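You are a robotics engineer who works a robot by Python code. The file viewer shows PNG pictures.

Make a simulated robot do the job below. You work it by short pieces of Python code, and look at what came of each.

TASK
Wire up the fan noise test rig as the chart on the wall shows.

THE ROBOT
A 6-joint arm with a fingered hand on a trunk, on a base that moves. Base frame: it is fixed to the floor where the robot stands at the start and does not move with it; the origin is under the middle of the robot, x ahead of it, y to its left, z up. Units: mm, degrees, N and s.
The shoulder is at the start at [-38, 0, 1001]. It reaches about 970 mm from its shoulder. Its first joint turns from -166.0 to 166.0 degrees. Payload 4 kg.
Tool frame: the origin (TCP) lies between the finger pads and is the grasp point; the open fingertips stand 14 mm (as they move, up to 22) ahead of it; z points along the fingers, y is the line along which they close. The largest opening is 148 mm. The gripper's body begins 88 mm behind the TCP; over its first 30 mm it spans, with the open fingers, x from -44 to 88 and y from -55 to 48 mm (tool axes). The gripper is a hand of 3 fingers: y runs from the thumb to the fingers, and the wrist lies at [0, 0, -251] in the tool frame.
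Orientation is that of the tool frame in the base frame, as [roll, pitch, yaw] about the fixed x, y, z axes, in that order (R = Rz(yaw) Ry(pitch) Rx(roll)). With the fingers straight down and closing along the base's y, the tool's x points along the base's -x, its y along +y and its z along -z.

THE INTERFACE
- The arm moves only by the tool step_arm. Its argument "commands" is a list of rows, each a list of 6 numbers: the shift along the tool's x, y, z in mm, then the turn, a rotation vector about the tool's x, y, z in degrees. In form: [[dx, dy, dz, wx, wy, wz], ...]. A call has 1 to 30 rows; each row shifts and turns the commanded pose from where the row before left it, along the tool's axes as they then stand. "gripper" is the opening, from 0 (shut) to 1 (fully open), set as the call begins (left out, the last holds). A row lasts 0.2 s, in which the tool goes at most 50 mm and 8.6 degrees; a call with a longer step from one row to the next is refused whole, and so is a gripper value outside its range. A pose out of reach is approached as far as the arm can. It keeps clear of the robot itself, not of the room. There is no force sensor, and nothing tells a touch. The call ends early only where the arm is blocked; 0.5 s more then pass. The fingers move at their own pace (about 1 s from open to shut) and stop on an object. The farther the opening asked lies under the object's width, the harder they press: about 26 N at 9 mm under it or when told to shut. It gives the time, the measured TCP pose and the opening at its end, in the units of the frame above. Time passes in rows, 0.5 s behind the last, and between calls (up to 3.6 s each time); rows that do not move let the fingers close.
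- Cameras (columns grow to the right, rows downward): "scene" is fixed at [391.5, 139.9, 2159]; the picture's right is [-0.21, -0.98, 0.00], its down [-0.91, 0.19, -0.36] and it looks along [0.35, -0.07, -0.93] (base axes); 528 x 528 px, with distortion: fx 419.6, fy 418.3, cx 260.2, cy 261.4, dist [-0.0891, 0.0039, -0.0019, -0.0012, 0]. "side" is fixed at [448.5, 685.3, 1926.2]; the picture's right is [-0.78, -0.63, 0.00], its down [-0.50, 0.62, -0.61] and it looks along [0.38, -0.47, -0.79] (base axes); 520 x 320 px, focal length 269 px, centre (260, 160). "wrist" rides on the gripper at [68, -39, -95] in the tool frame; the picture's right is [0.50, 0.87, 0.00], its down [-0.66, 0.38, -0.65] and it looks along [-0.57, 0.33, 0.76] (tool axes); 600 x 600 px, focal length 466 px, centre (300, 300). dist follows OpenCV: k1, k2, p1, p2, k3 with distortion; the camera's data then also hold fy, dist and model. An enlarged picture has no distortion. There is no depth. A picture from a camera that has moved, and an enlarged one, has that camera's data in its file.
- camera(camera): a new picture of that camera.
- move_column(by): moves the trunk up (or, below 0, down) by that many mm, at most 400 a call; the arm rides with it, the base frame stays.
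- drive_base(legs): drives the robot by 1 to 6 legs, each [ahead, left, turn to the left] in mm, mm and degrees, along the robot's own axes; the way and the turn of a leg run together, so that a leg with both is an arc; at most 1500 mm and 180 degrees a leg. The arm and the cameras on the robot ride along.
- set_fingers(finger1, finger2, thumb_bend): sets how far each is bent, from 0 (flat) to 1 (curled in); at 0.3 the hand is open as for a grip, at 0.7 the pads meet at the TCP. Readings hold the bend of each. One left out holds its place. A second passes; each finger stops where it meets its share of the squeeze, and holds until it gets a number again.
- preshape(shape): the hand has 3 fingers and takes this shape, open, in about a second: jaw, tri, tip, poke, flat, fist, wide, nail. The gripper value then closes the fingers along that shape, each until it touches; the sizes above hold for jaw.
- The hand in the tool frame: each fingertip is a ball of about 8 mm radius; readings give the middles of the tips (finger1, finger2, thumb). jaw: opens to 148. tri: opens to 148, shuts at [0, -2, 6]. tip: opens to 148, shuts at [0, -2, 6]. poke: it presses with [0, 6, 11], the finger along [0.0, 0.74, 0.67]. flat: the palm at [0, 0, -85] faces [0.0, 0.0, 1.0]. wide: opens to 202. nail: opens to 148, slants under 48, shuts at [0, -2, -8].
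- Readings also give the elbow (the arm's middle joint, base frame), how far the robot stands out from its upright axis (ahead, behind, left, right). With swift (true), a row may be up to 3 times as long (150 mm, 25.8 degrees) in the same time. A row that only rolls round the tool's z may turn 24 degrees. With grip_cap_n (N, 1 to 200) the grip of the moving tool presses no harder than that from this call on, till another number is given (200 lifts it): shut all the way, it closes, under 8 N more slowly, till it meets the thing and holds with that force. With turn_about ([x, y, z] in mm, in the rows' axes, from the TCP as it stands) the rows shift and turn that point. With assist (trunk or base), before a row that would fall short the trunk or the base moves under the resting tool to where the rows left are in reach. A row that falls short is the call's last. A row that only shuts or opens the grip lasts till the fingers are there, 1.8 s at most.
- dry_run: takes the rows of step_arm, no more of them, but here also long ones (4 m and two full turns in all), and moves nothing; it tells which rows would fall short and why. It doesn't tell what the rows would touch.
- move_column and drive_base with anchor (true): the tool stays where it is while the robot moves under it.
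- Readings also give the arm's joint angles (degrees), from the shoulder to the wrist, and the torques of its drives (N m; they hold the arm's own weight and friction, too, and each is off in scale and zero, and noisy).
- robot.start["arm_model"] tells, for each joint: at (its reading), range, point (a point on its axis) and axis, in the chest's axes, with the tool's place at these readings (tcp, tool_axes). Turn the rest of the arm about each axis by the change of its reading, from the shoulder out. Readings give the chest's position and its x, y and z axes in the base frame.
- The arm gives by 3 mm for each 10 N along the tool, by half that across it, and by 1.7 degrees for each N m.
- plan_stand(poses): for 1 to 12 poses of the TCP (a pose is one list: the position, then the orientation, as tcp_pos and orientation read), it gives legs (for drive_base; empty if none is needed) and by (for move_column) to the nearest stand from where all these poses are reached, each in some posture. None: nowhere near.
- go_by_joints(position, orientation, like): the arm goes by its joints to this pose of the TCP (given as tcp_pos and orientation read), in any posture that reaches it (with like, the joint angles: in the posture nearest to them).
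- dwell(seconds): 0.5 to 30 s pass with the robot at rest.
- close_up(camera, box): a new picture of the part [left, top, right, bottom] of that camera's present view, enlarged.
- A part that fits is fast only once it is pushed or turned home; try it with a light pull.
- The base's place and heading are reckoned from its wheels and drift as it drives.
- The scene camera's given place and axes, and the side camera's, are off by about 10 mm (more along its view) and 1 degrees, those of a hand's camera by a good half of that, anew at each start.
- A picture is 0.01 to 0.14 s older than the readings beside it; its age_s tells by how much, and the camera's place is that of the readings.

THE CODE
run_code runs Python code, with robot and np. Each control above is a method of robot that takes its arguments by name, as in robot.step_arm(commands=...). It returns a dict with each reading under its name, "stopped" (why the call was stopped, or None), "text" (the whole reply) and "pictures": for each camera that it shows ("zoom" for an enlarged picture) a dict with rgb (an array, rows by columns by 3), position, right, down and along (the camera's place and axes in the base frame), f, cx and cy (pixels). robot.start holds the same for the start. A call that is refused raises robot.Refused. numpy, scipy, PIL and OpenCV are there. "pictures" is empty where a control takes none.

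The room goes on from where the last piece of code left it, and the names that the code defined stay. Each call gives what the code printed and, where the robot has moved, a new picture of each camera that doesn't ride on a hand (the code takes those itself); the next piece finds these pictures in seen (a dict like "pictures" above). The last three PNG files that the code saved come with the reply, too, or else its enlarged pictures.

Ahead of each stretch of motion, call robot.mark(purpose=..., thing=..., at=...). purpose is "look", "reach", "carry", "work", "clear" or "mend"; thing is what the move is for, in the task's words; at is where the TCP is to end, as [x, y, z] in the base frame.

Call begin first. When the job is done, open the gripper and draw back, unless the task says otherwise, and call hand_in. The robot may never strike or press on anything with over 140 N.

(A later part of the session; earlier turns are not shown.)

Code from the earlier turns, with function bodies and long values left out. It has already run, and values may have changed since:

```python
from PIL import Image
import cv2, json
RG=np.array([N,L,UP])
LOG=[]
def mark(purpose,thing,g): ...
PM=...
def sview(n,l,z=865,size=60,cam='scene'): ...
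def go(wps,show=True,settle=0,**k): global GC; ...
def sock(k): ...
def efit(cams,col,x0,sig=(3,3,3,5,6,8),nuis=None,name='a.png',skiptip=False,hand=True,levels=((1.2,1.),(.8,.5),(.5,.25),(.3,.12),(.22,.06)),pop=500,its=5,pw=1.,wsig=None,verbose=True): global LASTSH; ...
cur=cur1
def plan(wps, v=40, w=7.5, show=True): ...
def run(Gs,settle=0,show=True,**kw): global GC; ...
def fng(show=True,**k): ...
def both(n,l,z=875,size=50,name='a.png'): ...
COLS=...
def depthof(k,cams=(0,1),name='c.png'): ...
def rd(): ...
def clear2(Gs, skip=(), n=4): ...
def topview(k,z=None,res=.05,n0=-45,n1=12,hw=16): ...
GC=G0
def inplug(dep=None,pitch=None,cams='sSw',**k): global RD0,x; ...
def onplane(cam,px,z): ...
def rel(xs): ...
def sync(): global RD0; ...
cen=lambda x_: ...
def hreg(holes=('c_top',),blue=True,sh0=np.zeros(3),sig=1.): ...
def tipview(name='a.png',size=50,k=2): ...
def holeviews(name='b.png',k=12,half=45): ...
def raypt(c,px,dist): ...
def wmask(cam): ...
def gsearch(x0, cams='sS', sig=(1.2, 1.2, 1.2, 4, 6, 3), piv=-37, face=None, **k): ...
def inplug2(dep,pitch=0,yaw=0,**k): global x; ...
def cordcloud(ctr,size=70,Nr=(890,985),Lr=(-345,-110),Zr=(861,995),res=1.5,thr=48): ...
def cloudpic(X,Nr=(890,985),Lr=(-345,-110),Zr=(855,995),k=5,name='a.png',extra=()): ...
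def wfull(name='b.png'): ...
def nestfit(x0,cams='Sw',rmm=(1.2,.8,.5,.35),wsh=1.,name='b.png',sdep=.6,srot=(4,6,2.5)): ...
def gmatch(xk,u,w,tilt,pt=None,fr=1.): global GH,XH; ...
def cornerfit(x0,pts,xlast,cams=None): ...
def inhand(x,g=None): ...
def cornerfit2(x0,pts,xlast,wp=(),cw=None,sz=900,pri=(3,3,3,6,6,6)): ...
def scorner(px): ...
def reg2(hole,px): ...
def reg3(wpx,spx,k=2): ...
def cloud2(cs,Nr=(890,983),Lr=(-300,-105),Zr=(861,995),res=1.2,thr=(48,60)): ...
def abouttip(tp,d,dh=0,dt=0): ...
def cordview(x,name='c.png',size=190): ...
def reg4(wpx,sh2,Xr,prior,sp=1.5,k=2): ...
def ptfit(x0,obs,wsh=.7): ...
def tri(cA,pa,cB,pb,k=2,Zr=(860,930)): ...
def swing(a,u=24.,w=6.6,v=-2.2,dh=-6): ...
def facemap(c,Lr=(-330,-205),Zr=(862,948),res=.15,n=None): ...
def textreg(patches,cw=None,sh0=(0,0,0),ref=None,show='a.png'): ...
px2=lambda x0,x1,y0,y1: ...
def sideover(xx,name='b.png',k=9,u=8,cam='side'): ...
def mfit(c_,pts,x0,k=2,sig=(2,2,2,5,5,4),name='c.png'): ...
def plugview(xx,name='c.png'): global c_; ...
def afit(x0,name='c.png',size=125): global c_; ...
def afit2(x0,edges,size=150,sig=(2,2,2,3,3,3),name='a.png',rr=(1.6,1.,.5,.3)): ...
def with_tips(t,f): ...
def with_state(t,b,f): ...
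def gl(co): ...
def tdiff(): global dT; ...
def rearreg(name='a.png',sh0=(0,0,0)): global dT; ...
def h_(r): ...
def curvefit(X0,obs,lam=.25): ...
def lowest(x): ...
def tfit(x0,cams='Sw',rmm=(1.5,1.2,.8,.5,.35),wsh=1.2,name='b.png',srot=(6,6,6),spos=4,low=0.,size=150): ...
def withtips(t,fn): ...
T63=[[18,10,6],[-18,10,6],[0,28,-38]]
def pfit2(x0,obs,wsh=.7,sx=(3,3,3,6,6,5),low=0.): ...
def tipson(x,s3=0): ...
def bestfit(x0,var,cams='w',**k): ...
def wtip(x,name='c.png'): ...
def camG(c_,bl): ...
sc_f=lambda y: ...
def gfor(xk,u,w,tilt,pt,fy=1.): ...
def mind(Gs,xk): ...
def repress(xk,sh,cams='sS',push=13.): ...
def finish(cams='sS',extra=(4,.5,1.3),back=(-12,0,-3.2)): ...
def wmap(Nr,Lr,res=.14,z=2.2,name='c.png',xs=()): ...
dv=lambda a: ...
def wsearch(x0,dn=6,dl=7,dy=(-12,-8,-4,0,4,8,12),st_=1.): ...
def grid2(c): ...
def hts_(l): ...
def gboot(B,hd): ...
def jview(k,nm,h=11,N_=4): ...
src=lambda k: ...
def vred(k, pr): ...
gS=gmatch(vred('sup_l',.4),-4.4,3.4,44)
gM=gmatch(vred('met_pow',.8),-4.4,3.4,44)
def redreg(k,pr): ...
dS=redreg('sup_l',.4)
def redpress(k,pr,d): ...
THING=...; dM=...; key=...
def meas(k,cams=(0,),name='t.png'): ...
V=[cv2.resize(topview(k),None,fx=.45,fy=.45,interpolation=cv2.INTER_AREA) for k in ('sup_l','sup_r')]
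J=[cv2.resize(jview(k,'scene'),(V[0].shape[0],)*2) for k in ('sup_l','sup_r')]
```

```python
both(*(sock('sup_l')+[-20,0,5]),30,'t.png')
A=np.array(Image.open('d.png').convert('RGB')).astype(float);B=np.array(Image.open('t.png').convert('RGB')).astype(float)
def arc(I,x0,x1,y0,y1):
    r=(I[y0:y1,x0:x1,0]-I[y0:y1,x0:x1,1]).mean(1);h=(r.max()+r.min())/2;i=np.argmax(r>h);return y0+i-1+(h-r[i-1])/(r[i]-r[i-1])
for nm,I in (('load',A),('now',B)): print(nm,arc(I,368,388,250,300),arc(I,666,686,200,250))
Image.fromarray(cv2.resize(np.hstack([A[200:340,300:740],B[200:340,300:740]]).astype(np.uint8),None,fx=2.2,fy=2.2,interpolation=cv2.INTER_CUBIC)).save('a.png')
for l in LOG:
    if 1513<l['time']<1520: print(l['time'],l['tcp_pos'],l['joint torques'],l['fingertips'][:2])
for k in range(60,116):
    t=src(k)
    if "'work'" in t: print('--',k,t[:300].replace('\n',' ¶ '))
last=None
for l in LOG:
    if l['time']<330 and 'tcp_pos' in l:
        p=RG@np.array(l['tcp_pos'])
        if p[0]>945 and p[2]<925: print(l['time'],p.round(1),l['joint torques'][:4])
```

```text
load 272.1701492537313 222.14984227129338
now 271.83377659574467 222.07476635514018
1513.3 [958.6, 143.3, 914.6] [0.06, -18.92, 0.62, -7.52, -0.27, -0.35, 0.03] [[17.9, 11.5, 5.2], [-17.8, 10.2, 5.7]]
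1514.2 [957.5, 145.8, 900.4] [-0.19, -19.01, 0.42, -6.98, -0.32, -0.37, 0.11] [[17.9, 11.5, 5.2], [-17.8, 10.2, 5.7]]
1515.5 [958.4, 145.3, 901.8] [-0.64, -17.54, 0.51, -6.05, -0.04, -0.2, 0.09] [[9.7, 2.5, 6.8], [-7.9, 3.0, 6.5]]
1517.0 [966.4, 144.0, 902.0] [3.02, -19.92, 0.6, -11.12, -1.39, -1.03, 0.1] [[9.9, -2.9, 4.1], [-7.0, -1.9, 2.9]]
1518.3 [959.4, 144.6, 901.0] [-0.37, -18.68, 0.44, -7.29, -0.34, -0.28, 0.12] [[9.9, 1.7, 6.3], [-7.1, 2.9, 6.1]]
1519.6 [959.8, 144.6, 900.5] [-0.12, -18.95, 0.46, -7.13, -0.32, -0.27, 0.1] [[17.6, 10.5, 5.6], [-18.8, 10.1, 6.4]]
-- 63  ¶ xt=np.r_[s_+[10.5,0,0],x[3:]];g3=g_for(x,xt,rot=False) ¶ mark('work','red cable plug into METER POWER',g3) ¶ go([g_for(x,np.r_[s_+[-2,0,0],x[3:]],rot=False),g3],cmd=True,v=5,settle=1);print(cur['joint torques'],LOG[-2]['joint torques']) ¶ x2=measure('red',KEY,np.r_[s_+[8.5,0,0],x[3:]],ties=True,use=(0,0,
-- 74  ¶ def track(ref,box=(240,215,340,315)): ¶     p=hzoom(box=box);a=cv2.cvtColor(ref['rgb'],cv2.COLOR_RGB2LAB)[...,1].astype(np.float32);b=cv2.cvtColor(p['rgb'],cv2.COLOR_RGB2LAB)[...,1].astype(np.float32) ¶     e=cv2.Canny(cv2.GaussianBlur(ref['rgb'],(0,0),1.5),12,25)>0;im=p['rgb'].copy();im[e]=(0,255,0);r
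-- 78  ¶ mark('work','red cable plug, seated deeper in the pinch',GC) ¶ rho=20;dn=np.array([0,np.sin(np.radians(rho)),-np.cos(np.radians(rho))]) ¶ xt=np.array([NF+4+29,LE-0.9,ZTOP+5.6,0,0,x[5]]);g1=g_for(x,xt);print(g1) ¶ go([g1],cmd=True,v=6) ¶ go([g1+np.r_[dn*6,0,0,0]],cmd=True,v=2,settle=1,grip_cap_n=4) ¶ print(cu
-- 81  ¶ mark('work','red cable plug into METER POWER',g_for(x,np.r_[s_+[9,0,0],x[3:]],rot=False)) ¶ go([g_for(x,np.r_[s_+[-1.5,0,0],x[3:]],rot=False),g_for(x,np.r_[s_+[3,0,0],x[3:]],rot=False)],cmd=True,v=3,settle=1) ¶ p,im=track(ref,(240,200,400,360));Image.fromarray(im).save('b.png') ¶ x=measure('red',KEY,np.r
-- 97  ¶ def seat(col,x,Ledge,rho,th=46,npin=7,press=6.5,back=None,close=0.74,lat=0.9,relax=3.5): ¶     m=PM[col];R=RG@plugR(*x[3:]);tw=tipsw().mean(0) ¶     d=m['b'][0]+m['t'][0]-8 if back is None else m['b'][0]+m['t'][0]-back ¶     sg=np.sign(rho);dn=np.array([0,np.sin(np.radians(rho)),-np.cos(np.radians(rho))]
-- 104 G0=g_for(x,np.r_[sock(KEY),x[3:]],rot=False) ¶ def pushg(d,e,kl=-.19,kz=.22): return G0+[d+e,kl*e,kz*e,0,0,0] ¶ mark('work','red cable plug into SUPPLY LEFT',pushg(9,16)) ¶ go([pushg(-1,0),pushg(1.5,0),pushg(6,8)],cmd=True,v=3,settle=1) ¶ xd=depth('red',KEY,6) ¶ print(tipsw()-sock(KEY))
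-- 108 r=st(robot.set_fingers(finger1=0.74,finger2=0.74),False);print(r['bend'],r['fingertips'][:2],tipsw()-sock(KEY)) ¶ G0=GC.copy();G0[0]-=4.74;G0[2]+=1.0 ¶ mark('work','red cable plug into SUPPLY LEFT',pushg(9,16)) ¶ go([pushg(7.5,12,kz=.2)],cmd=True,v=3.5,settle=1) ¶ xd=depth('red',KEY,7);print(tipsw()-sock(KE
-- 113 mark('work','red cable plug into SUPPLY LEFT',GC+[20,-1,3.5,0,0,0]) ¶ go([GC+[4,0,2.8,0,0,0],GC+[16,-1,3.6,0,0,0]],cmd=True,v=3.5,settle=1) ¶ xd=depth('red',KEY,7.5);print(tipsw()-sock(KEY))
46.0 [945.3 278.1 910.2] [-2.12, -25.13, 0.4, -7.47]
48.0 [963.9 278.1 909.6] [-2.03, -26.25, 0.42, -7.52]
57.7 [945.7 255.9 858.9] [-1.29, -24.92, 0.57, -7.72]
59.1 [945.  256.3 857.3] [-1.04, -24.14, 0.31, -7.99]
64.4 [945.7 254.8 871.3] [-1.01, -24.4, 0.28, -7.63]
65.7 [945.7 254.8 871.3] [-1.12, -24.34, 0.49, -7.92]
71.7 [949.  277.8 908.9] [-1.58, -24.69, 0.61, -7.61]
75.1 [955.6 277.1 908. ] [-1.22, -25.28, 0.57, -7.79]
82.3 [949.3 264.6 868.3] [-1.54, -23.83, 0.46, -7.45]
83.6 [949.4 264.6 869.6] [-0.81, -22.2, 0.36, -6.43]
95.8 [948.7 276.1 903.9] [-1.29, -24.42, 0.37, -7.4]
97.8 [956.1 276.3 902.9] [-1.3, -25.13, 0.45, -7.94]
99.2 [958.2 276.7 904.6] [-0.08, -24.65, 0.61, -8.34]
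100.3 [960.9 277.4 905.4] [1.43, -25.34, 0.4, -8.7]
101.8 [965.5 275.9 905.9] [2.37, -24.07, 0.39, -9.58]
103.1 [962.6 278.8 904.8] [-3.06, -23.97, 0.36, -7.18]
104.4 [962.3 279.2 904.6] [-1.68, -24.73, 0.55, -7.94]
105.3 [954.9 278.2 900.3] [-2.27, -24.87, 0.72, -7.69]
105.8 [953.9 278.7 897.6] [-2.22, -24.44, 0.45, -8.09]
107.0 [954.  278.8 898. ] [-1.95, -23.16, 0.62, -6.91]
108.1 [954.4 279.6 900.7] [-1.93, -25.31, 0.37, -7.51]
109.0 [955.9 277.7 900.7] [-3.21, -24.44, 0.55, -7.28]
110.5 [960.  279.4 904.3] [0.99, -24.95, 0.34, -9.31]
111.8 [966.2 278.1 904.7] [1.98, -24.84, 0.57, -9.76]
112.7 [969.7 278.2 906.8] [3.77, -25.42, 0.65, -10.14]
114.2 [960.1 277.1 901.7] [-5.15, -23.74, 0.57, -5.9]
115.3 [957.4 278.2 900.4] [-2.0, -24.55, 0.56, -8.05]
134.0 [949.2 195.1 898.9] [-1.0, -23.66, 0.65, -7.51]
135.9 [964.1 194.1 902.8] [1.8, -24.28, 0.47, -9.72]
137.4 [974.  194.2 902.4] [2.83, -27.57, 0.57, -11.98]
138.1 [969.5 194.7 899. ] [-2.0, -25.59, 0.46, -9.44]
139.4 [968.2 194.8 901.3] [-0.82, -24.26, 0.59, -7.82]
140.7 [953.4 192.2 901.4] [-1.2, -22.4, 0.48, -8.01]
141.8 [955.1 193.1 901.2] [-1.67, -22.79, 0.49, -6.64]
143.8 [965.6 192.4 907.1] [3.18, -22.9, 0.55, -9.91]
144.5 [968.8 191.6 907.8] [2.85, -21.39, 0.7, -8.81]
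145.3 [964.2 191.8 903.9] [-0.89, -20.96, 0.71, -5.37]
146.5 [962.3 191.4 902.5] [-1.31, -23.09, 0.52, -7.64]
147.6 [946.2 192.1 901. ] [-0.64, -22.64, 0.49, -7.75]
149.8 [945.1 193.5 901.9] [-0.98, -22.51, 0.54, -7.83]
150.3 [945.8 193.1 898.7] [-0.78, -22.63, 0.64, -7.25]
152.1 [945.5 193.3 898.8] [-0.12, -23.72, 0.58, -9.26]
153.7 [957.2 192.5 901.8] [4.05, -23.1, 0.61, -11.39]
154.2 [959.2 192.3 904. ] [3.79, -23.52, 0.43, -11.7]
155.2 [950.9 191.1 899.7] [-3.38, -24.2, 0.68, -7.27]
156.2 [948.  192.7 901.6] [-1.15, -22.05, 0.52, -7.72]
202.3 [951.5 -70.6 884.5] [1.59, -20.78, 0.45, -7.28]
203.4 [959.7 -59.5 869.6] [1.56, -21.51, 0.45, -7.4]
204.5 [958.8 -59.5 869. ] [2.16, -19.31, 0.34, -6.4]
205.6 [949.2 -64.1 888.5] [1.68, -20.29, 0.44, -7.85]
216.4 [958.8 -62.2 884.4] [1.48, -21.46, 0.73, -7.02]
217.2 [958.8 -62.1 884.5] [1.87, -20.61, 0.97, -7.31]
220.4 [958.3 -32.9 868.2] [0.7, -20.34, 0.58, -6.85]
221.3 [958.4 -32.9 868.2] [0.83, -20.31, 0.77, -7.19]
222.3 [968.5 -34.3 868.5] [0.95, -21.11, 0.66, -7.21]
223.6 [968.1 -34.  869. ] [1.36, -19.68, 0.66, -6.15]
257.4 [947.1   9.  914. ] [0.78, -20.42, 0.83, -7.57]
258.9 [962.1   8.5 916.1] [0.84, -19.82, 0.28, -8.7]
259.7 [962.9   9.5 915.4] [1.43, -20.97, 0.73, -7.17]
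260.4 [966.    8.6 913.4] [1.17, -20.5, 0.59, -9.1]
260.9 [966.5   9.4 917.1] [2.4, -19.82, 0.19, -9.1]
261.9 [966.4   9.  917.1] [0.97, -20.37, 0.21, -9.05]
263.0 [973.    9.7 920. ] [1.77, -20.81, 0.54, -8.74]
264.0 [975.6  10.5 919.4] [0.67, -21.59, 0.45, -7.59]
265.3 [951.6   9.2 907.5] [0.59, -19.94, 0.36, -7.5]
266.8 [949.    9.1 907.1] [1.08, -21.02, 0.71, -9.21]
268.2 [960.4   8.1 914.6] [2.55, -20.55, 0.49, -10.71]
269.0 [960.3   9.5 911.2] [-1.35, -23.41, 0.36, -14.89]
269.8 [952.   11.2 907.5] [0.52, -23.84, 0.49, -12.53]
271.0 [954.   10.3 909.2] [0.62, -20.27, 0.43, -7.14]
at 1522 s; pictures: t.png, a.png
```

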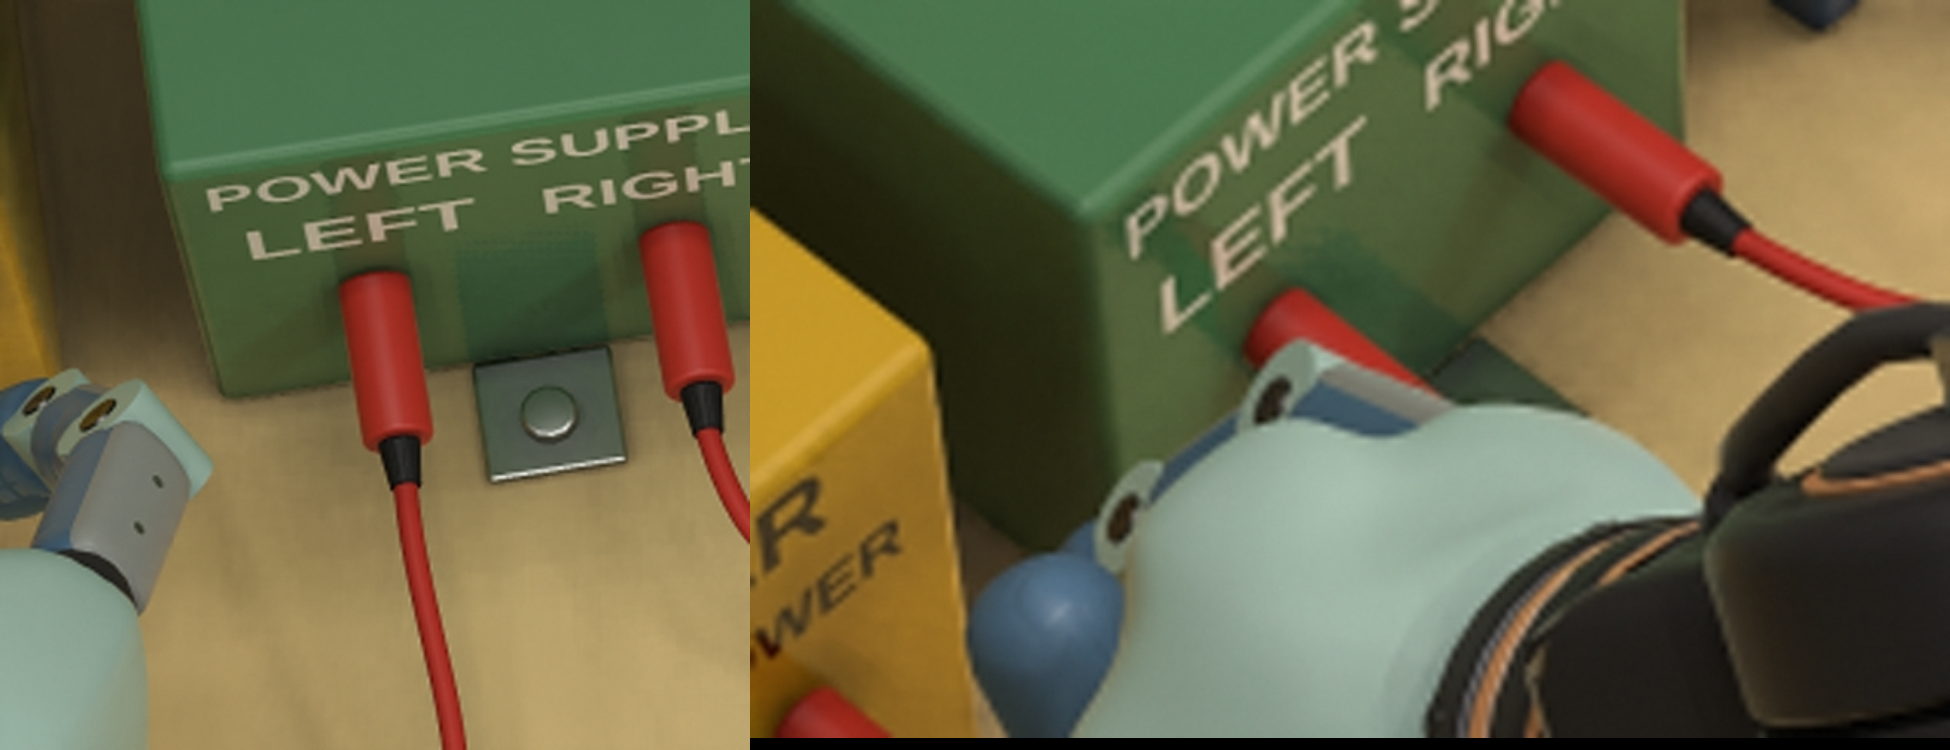

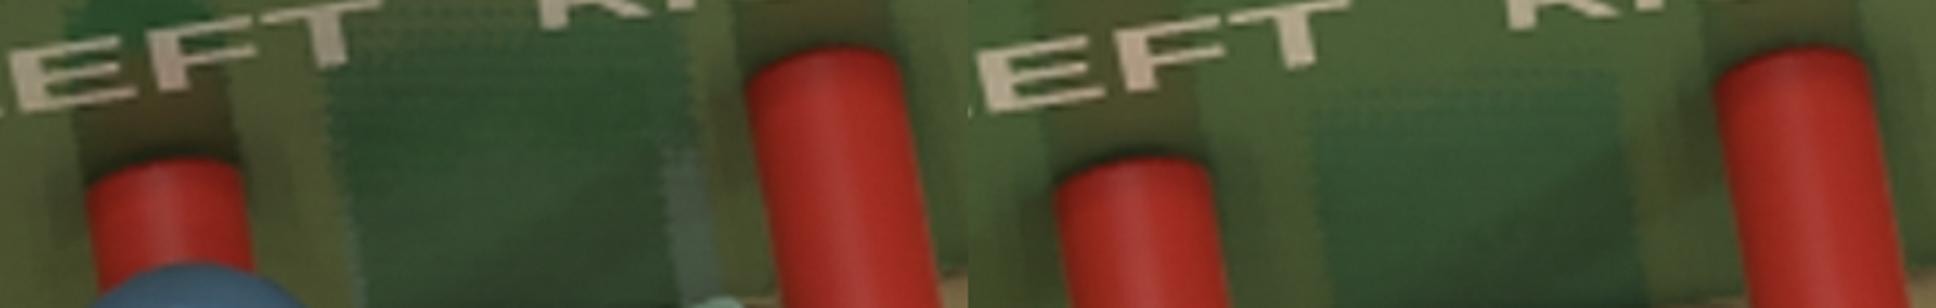

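```python
def snap(k,name):
    both(*(sock(k)+[-20,0,5]),30,name);I=np.array(Image.open(name).convert('RGB')).astype(float);return I
def press2(k,pr,d,n=18.,dz=3.5):
    xk=vred(k,pr);xk[:3]+=d;gF=gmatch(xk,-4.6,3.6,44);mark('mend',THING,gF+[n,0,dz,0,0,0]);go([gF],cmd=True,v=7,settle=1)
    fng(a=.68,b=.68);print(tipson(xk),cur['joint torques']);I0=snap(k,'b.png');print('arc0',arc(I0,368,388,250,300))
    G0=GC.copy();run(np.array([G0+np.r_[4*f,0,.6*f,0,0,0] for f in (.5,1)]));print(tipson(xk),cur['joint torques'])
    fng(a=.74,b=.74);T=np.array(cur['fingertips'])[:2];gap=T[0,0]-T[1,0];print('gap',gap,tipson(xk),cur['joint torques']);cordview(xk,'c.png');print('arc1',arc(snap(k,'d.png'),368,388,250,300))
    if not 13.5<gap<23: return None,xk
    G1=GC.copy();run(np.array([G1+(G0+np.r_[n,0,dz,0,0,0]-G1)*f for f in (.2,.4,.6,.8,.92,1)]));print(cur['joint torques'],tipson(xk),cur['fingertips'],rd())
    print('arc2',arc(snap(k,'d.png'),368,388,250,300));return G0,xk
print(THING,key,cur['joint torques'])
GP,xk=press2('met_pow',.8,dM[:3])
```

```text
red plug in meter power met_pow [-0.71, -20.96, 0.6, -7.32, -0.48, -0.35, 0.11]
t 1522.9 g [936.74 276.94 910.17   0.07  43.8    0.3 ] err [-2.71 -2.02 -0.33  0.07 -0.2   0.3 ] q [-39.   24.6  81.5 -56.9  38.7  73.8] tips [[17.6, 10.5, 5.6], [-17.4, 11.0, 6.4]]
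t 1524.1 bend [0.69, 0.67, 1.0] [[7.8, 4.6, 6.1], [-11.4, 6.0, 6.1], [0.4, 27.7, -40.1]] w 37.1
[[-8.8, 7.8, -0.5], [-7.8, -11.4, 0.5]] [0.35, -20.75, 0.63, -6.63, -0.52, 0.28, 0.16]
arc0 273.3780487804878
t 1525.0 g [939.38 278.32 911.47   0.17  43.8    0.1 ] err [-4.08 -0.64  0.37  0.17 -0.2   0.1 ] q [-38.9  25.   80.6 -56.2  38.9  72.8] tips [[11.2, 4.5, 4.2], [-7.5, 5.0, 3.9]]
[[-6.2, 11.2, 1.4], [-6.1, -7.5, 2.0]] [1.05, -20.65, 0.67, -8.92, -0.94, -0.54, 0.06]
t 1525.9 bend [0.69, 0.71, 1.0] [[11.2, 3.5, 5.5], [-7.1, 1.9, 3.7], [0.3, 27.7, -40.3]] w 37.9
gap 18.299999999999997 [[-6.1, 11.2, -0.2], [-8.5, -7.1, -0.0]] [-0.08, -21.27, 0.29, -8.13, -0.75, -0.38, 0.1]
arc1 272.4119170984456
t 1527.3 g [948.64 278.01 915.87   0.17  43.6    0.1 ] err [-8.81 -0.95  1.87  0.17 -0.4   0.1 ] q [-38.3  26.   77.9 -53.9  39.4  69.9] tips [[12.1, -3.7, 2.5], [-7.4, -4.3, 2.9]]
[4.57, -21.5, 0.46, -12.11, -2.26, -1.7, 0.11] [[0.7, 12.1, -0.2], [0.5, -7.4, -0.9]] [[12.1, -3.7, 2.5], [-7.4, -4.3, 2.9], [-0.3, 27.4, -43.0]] [-8.71  1.05  1.67]
arc2 269.4113924050633
at 1527 s; pictures: scene, side, b.png, c.png, d.png
```

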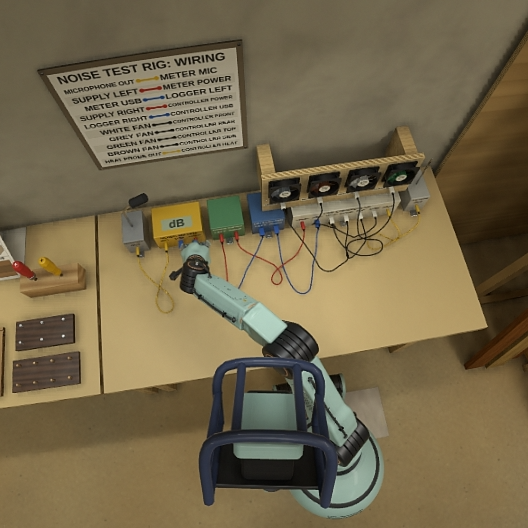

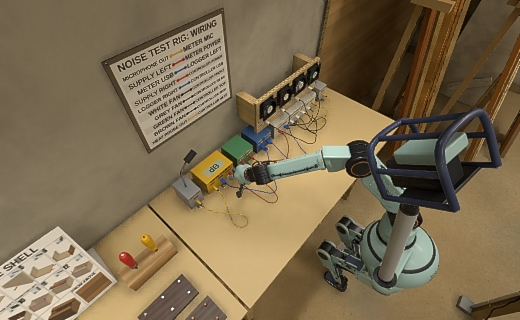

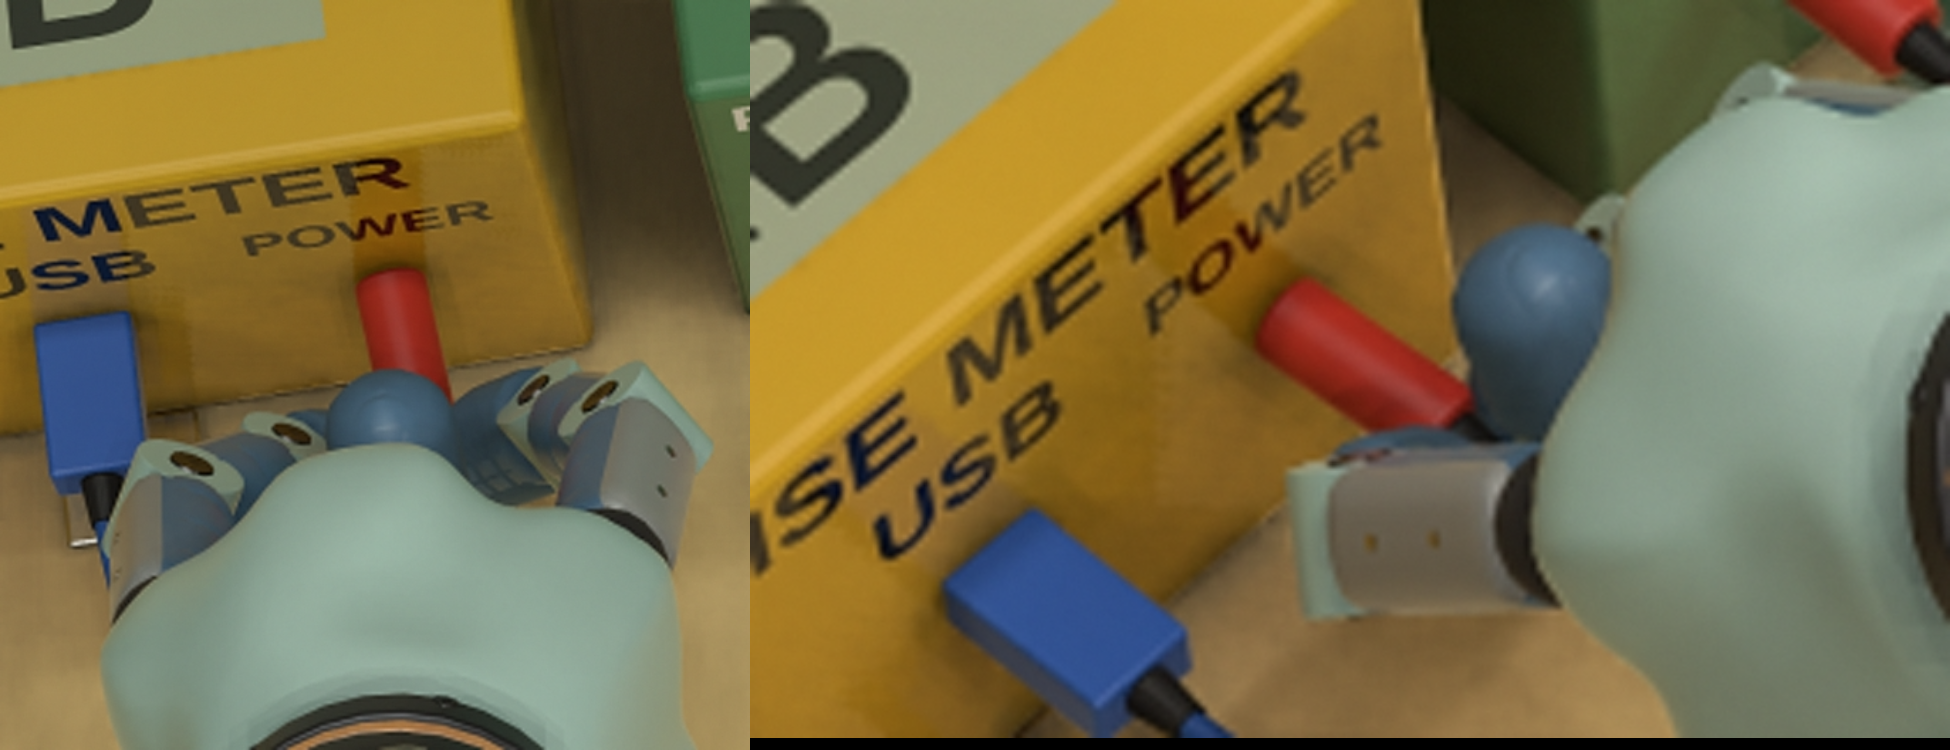

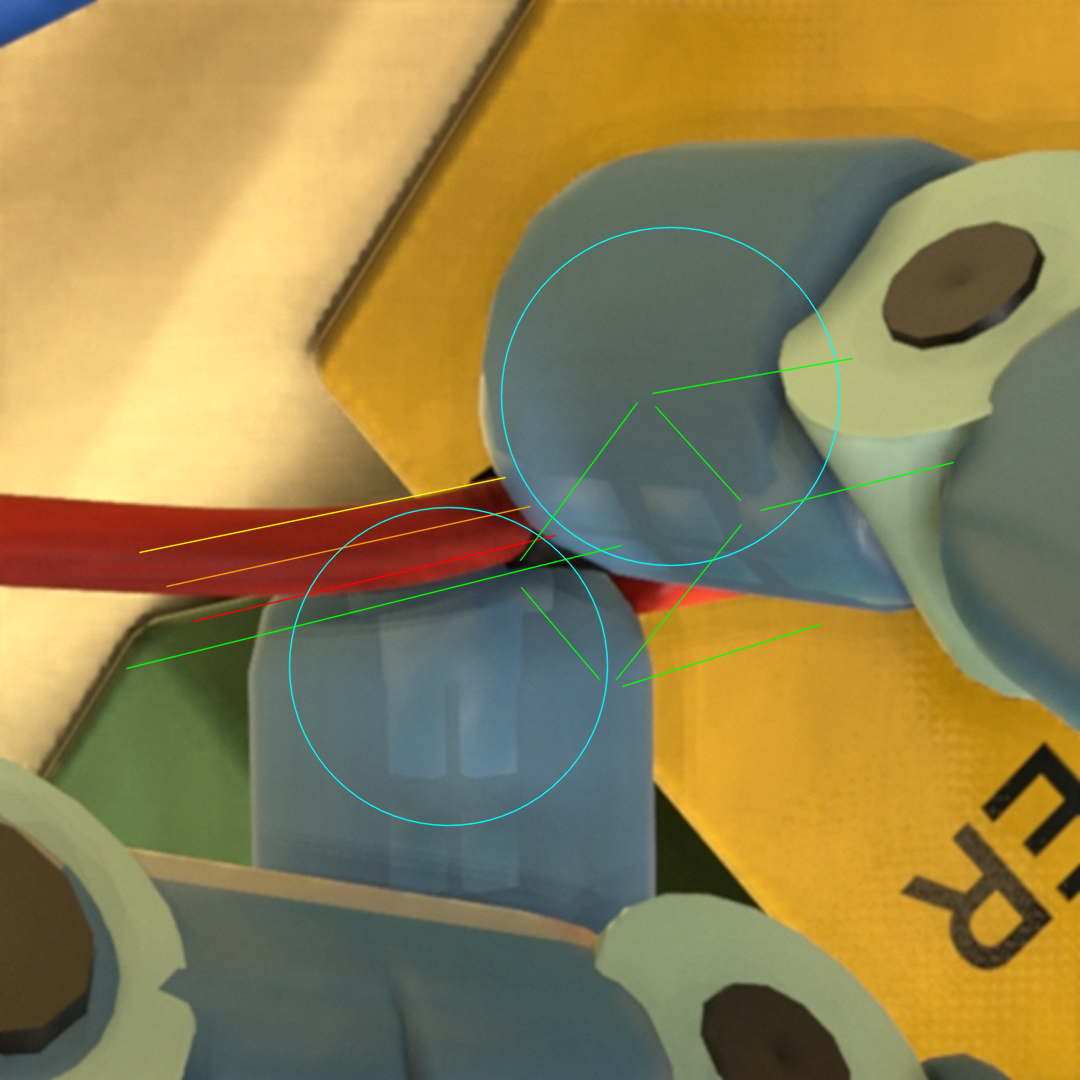

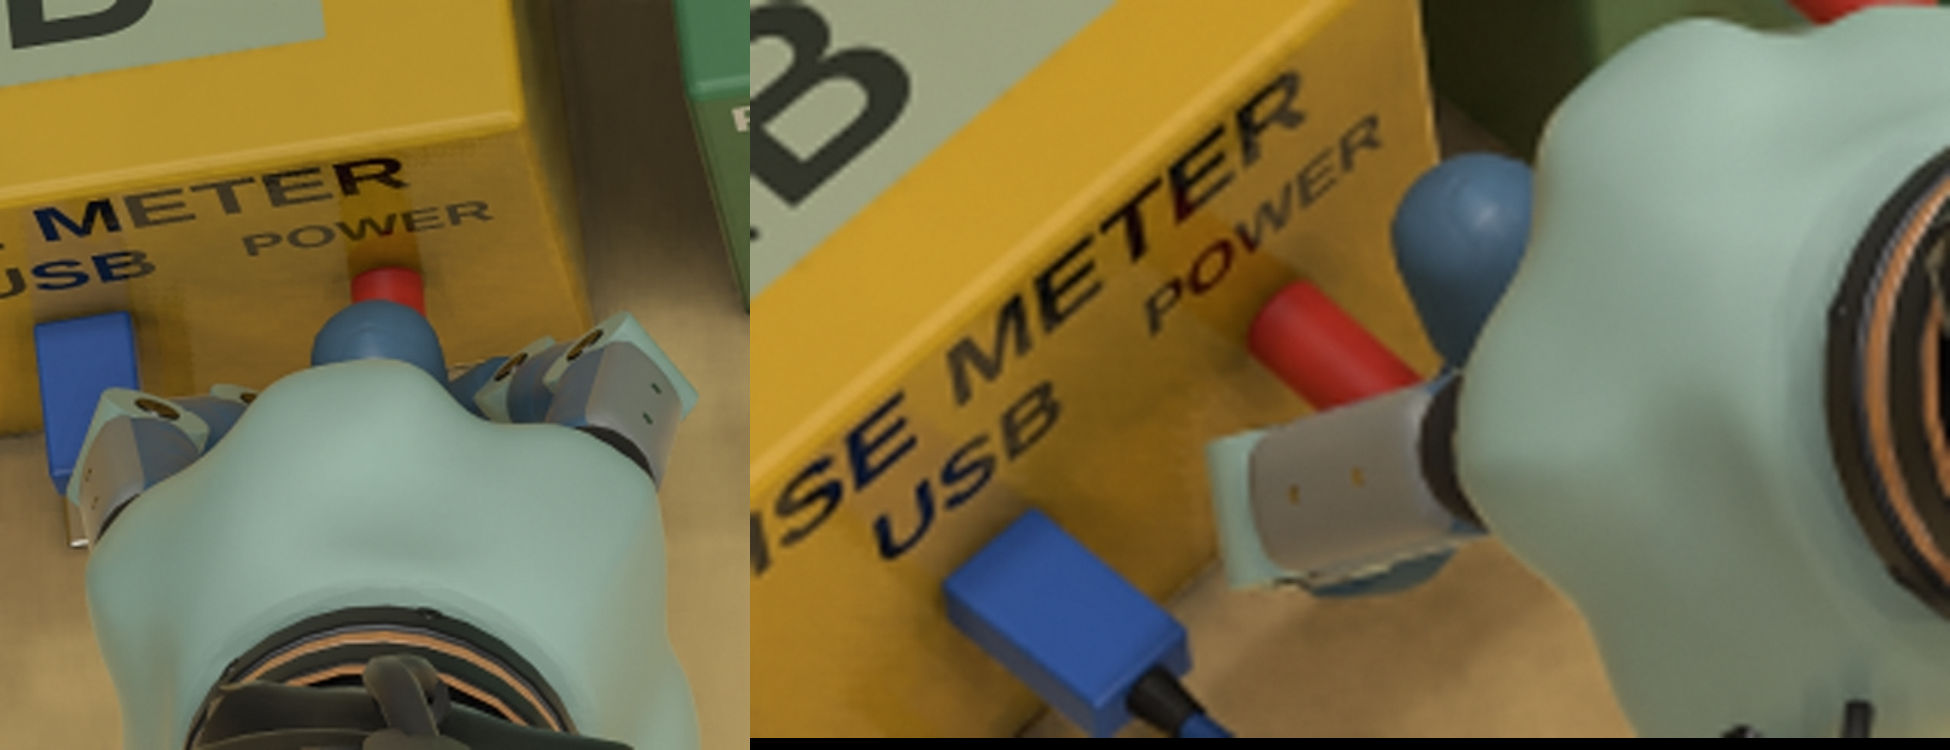

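```python
G1=GC.copy();run(np.array([G1+np.r_[.5*f,-2.4*f,0,0,0,0] for f in (.5,1)]));print(cur['joint torques'],tipson(xk),cur['fingertips'],rd())
print('arc3',arc(snap('met_pow','d.png'),368,388,250,300))
```

```text
t 1527.9 g [947.27 275.3  915.87   0.27  43.7    0.3 ] err [-10.69  -1.26   1.87   0.27  -0.3    0.3 ] q [-38.1  25.8  78.1 -53.8  39.1  69.7] tips [[12.1, -3.7, 2.5], [-5.6, -4.5, 2.1]]
[6.36, -21.61, 0.65, -11.3, -2.26, -1.11, 0.08] [[1.2, 9.7, -0.2], [0.3, -8.0, -0.4]] [[12.1, -3.7, 2.5], [-5.6, -4.5, 2.1], [-0.3, 27.4, -43.0]] [-10.59   0.74   1.67]
arc3 266.8969696969697
at 1528 s; pictures: scene, side, d.png
```

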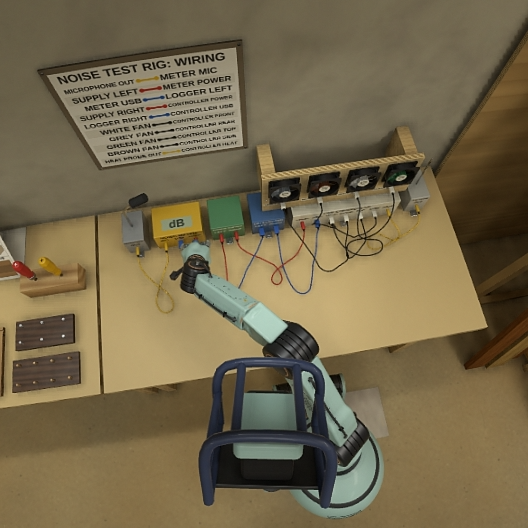

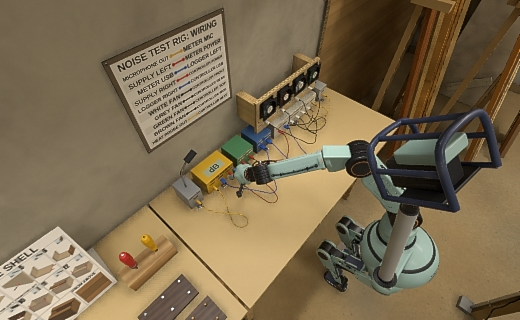

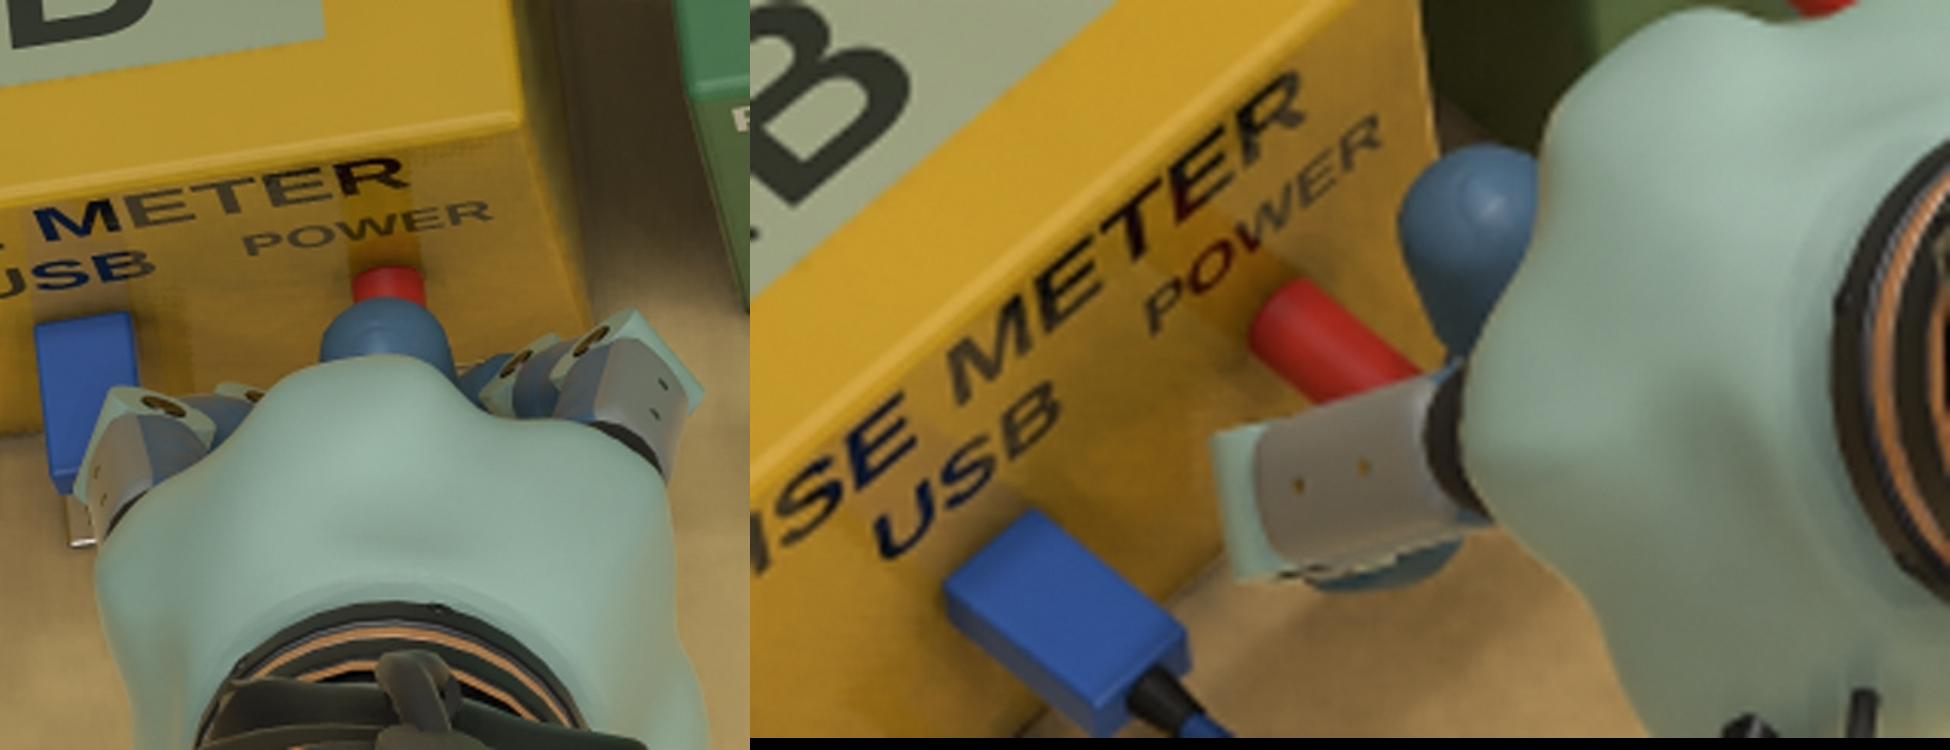

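```python
G1=GC.copy();GE=GP+np.r_[6,-1.0,1.0,0,0,0];mark('clear',THING,GE+[-8,0,42,0,0,0]);run(np.array([G1+(GE-G1)*f for f in (.3,.6,.85,1)]));print(cur['joint torques'],tipson(xk))
print('arc4',arc(snap('met_pow','c.png'),368,388,250,300))
fng(a=.63,b=.63);print(tipson(xk),'arc5',arc(snap('met_pow','d.png'),368,388,250,300))
```

```text
t 1529.2 g [941.36 276.41 911.86   0.17  43.9    0.2 ] err [-4.09 -1.56  0.37  0.17 -0.1   0.2 ] q [-38.7  25.   80.4 -56.   38.8  72.5] tips [[11.8, 2.1, 4.6], [-6.3, 3.2, 4.3]]
[1.62, -19.78, 0.67, -8.29, -0.72, -0.42, 0.09] [[-5.7, 10.8, -0.2], [-5.1, -7.3, 0.8]]
arc4 269.67721518987344
t 1530.5 bend [0.63, 0.63, 1.0] [[18.6, 10.7, 4.9], [-18.2, 10.3, 5.5], [-0.3, 27.4, -43.0]] w 38.7
[[0.7, 17.6, 5.6], [0.8, -19.2, 4.9]] arc5 269.70625
at 1530 s; pictures: scene, side, c.png, d.png
```

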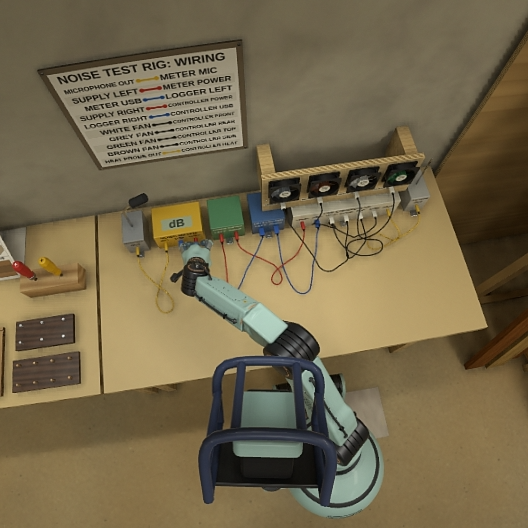

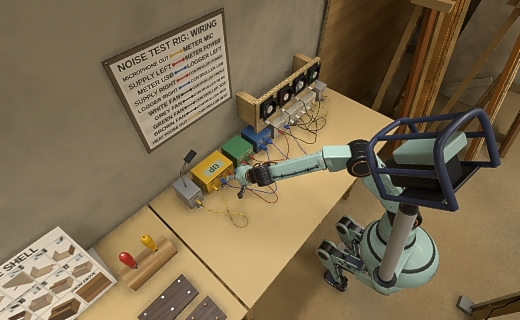

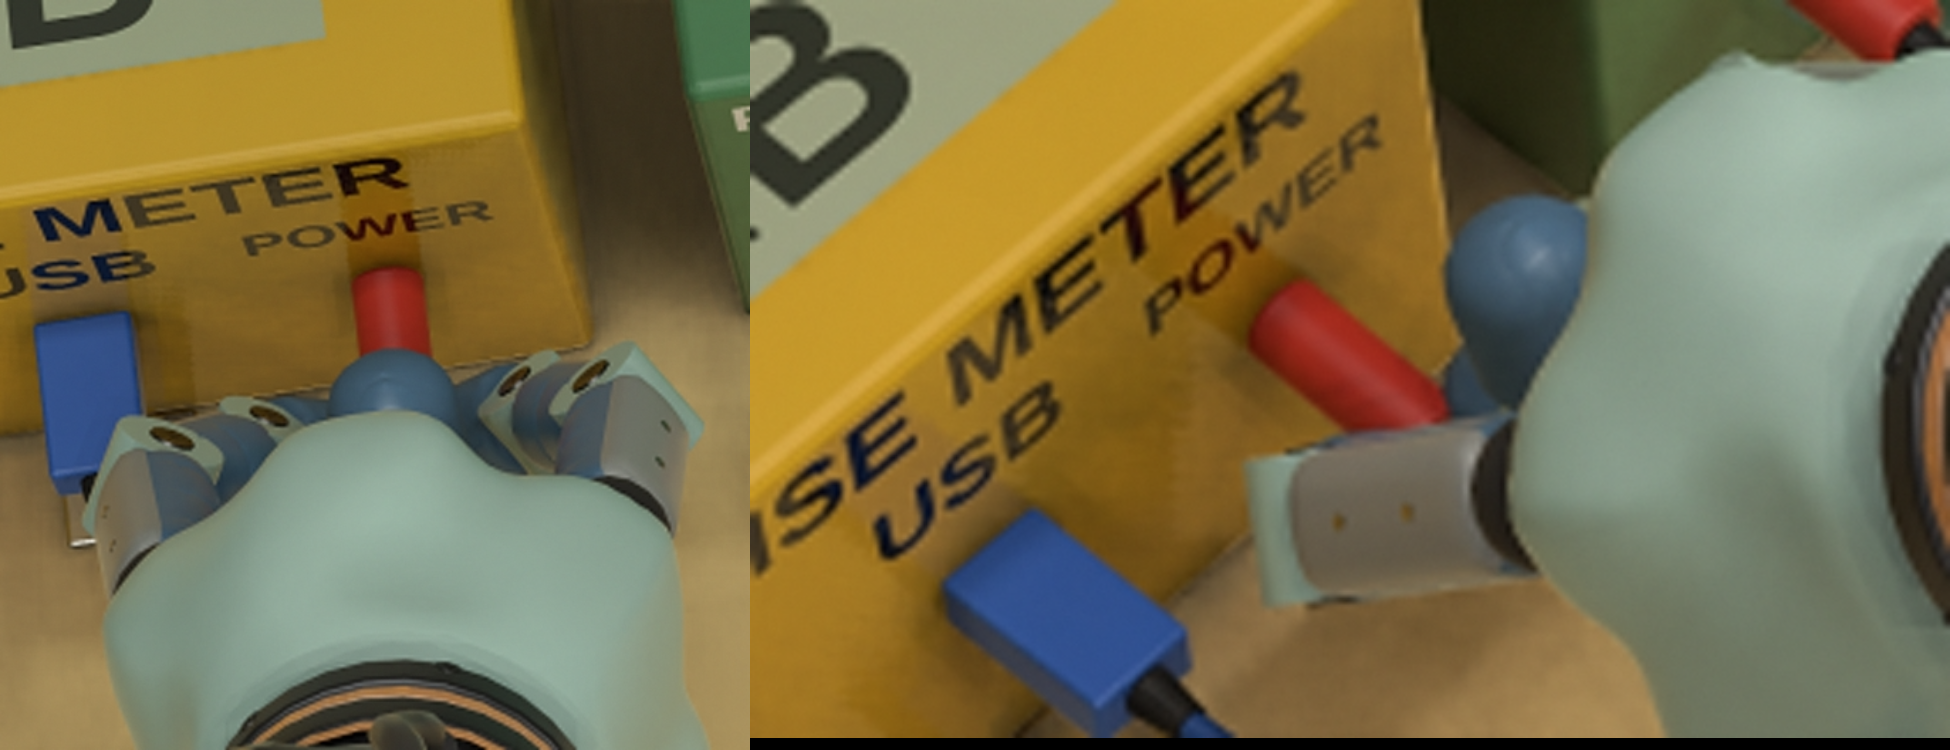

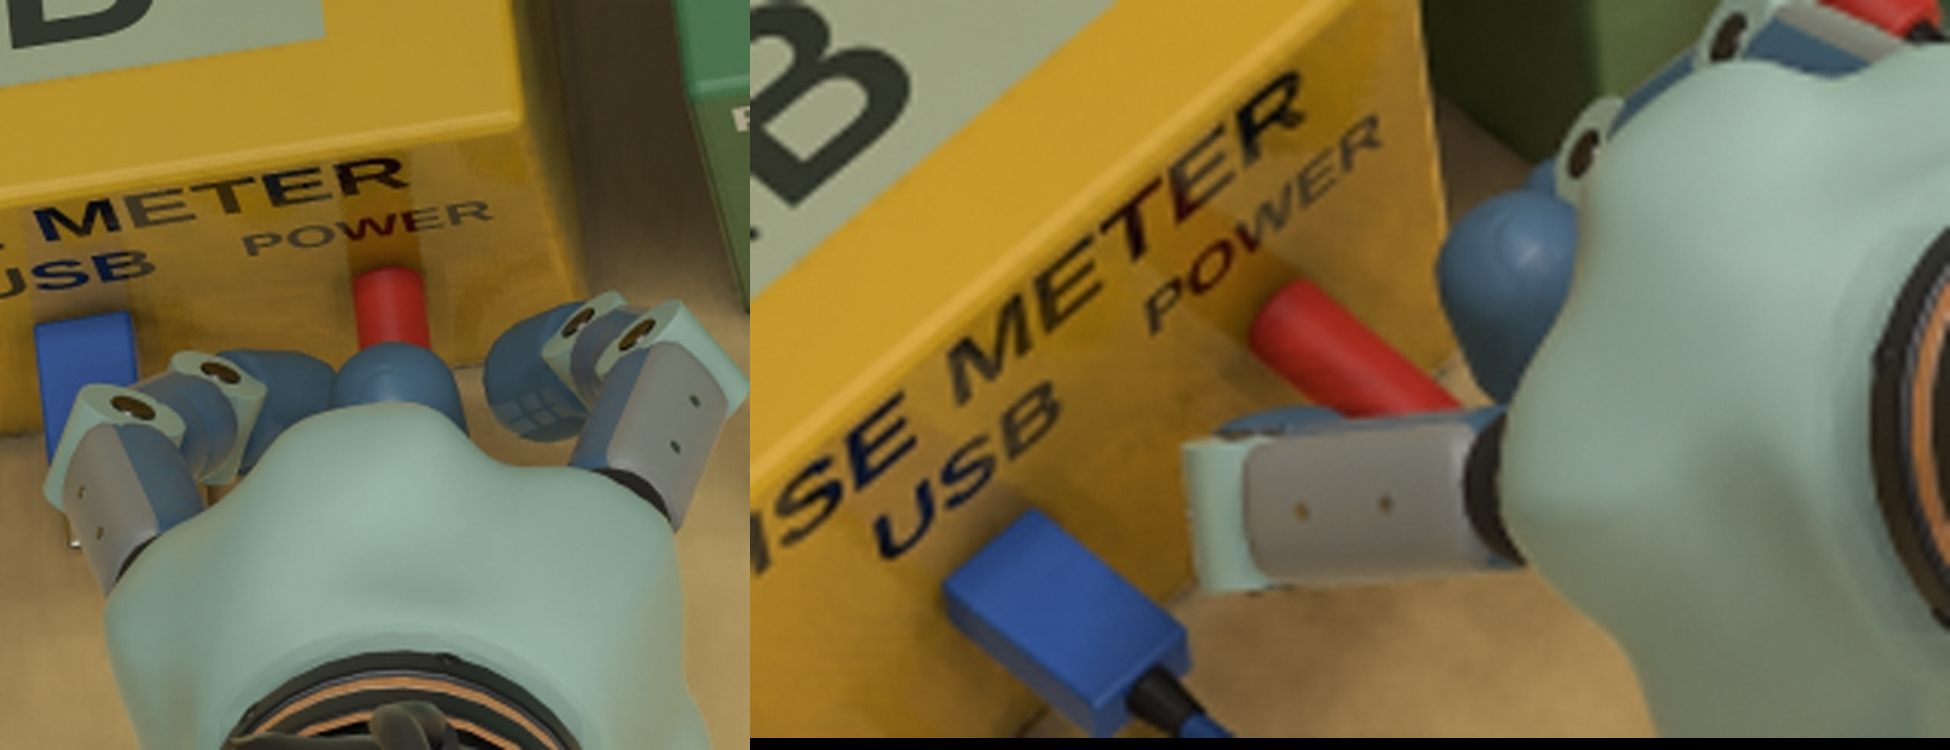

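```python
G0=GC.copy();key='sup_l';s_=sock(key);THING='red plug in supply left'
wps=[G0+[-2,0,18,0,0,0],G0+[-8,-14,42,0,0,0],gS+[-3,12,42,0,0,0],gS+[0,0,15,0,0,0]]
Gs,ok=plan(wps,v=26);print(ok,withtips(T63,lambda:clear2(Gs)))
if ok:
    mark('mend',THING,wps[-1]);run(Gs)
    print('met_pow',meas('met_pow',name='b.png'),'met_usb',meas('met_usb',name='c.png'));print('arc',arc(snap('met_pow','d.png'),368,388,250,300))
    dS2=redreg('sup_l',.85)
```

```text
8 rows 1 0 every row is in reach []
True [(9.0, 'met_pow', 'f1tip'), (10.1, 'met_pow', 'f2tip'), (12.3, 'sup_l', 'f1tip'), (12.3, 'sup_l', 'f2tip')]
t 1532.5 g [937.39 191.67 926.06   0.17  43.9    0.2 ] err [-2.26 -2.13 -0.05  0.17 -0.1   0.2 ] q [-31.3  16.1  91.6 -55.2  31.7  69. ] tips [[18.6, 10.7, 4.9], [-18.2, 10.3, 5.5]]
met_pow (np.float64(-0.03), array([0.4, 0.3])) met_usb (np.float64(0.02), array([1. , 0.2]))
arc 269.90625
plug seen from hand [ 0.39  0.38 -1.   -0.65  0.48  0.  ] [-2.16 -0.13 -0.25]
at 1533 s; pictures: scene, side, c.png, d.png, a.png
```

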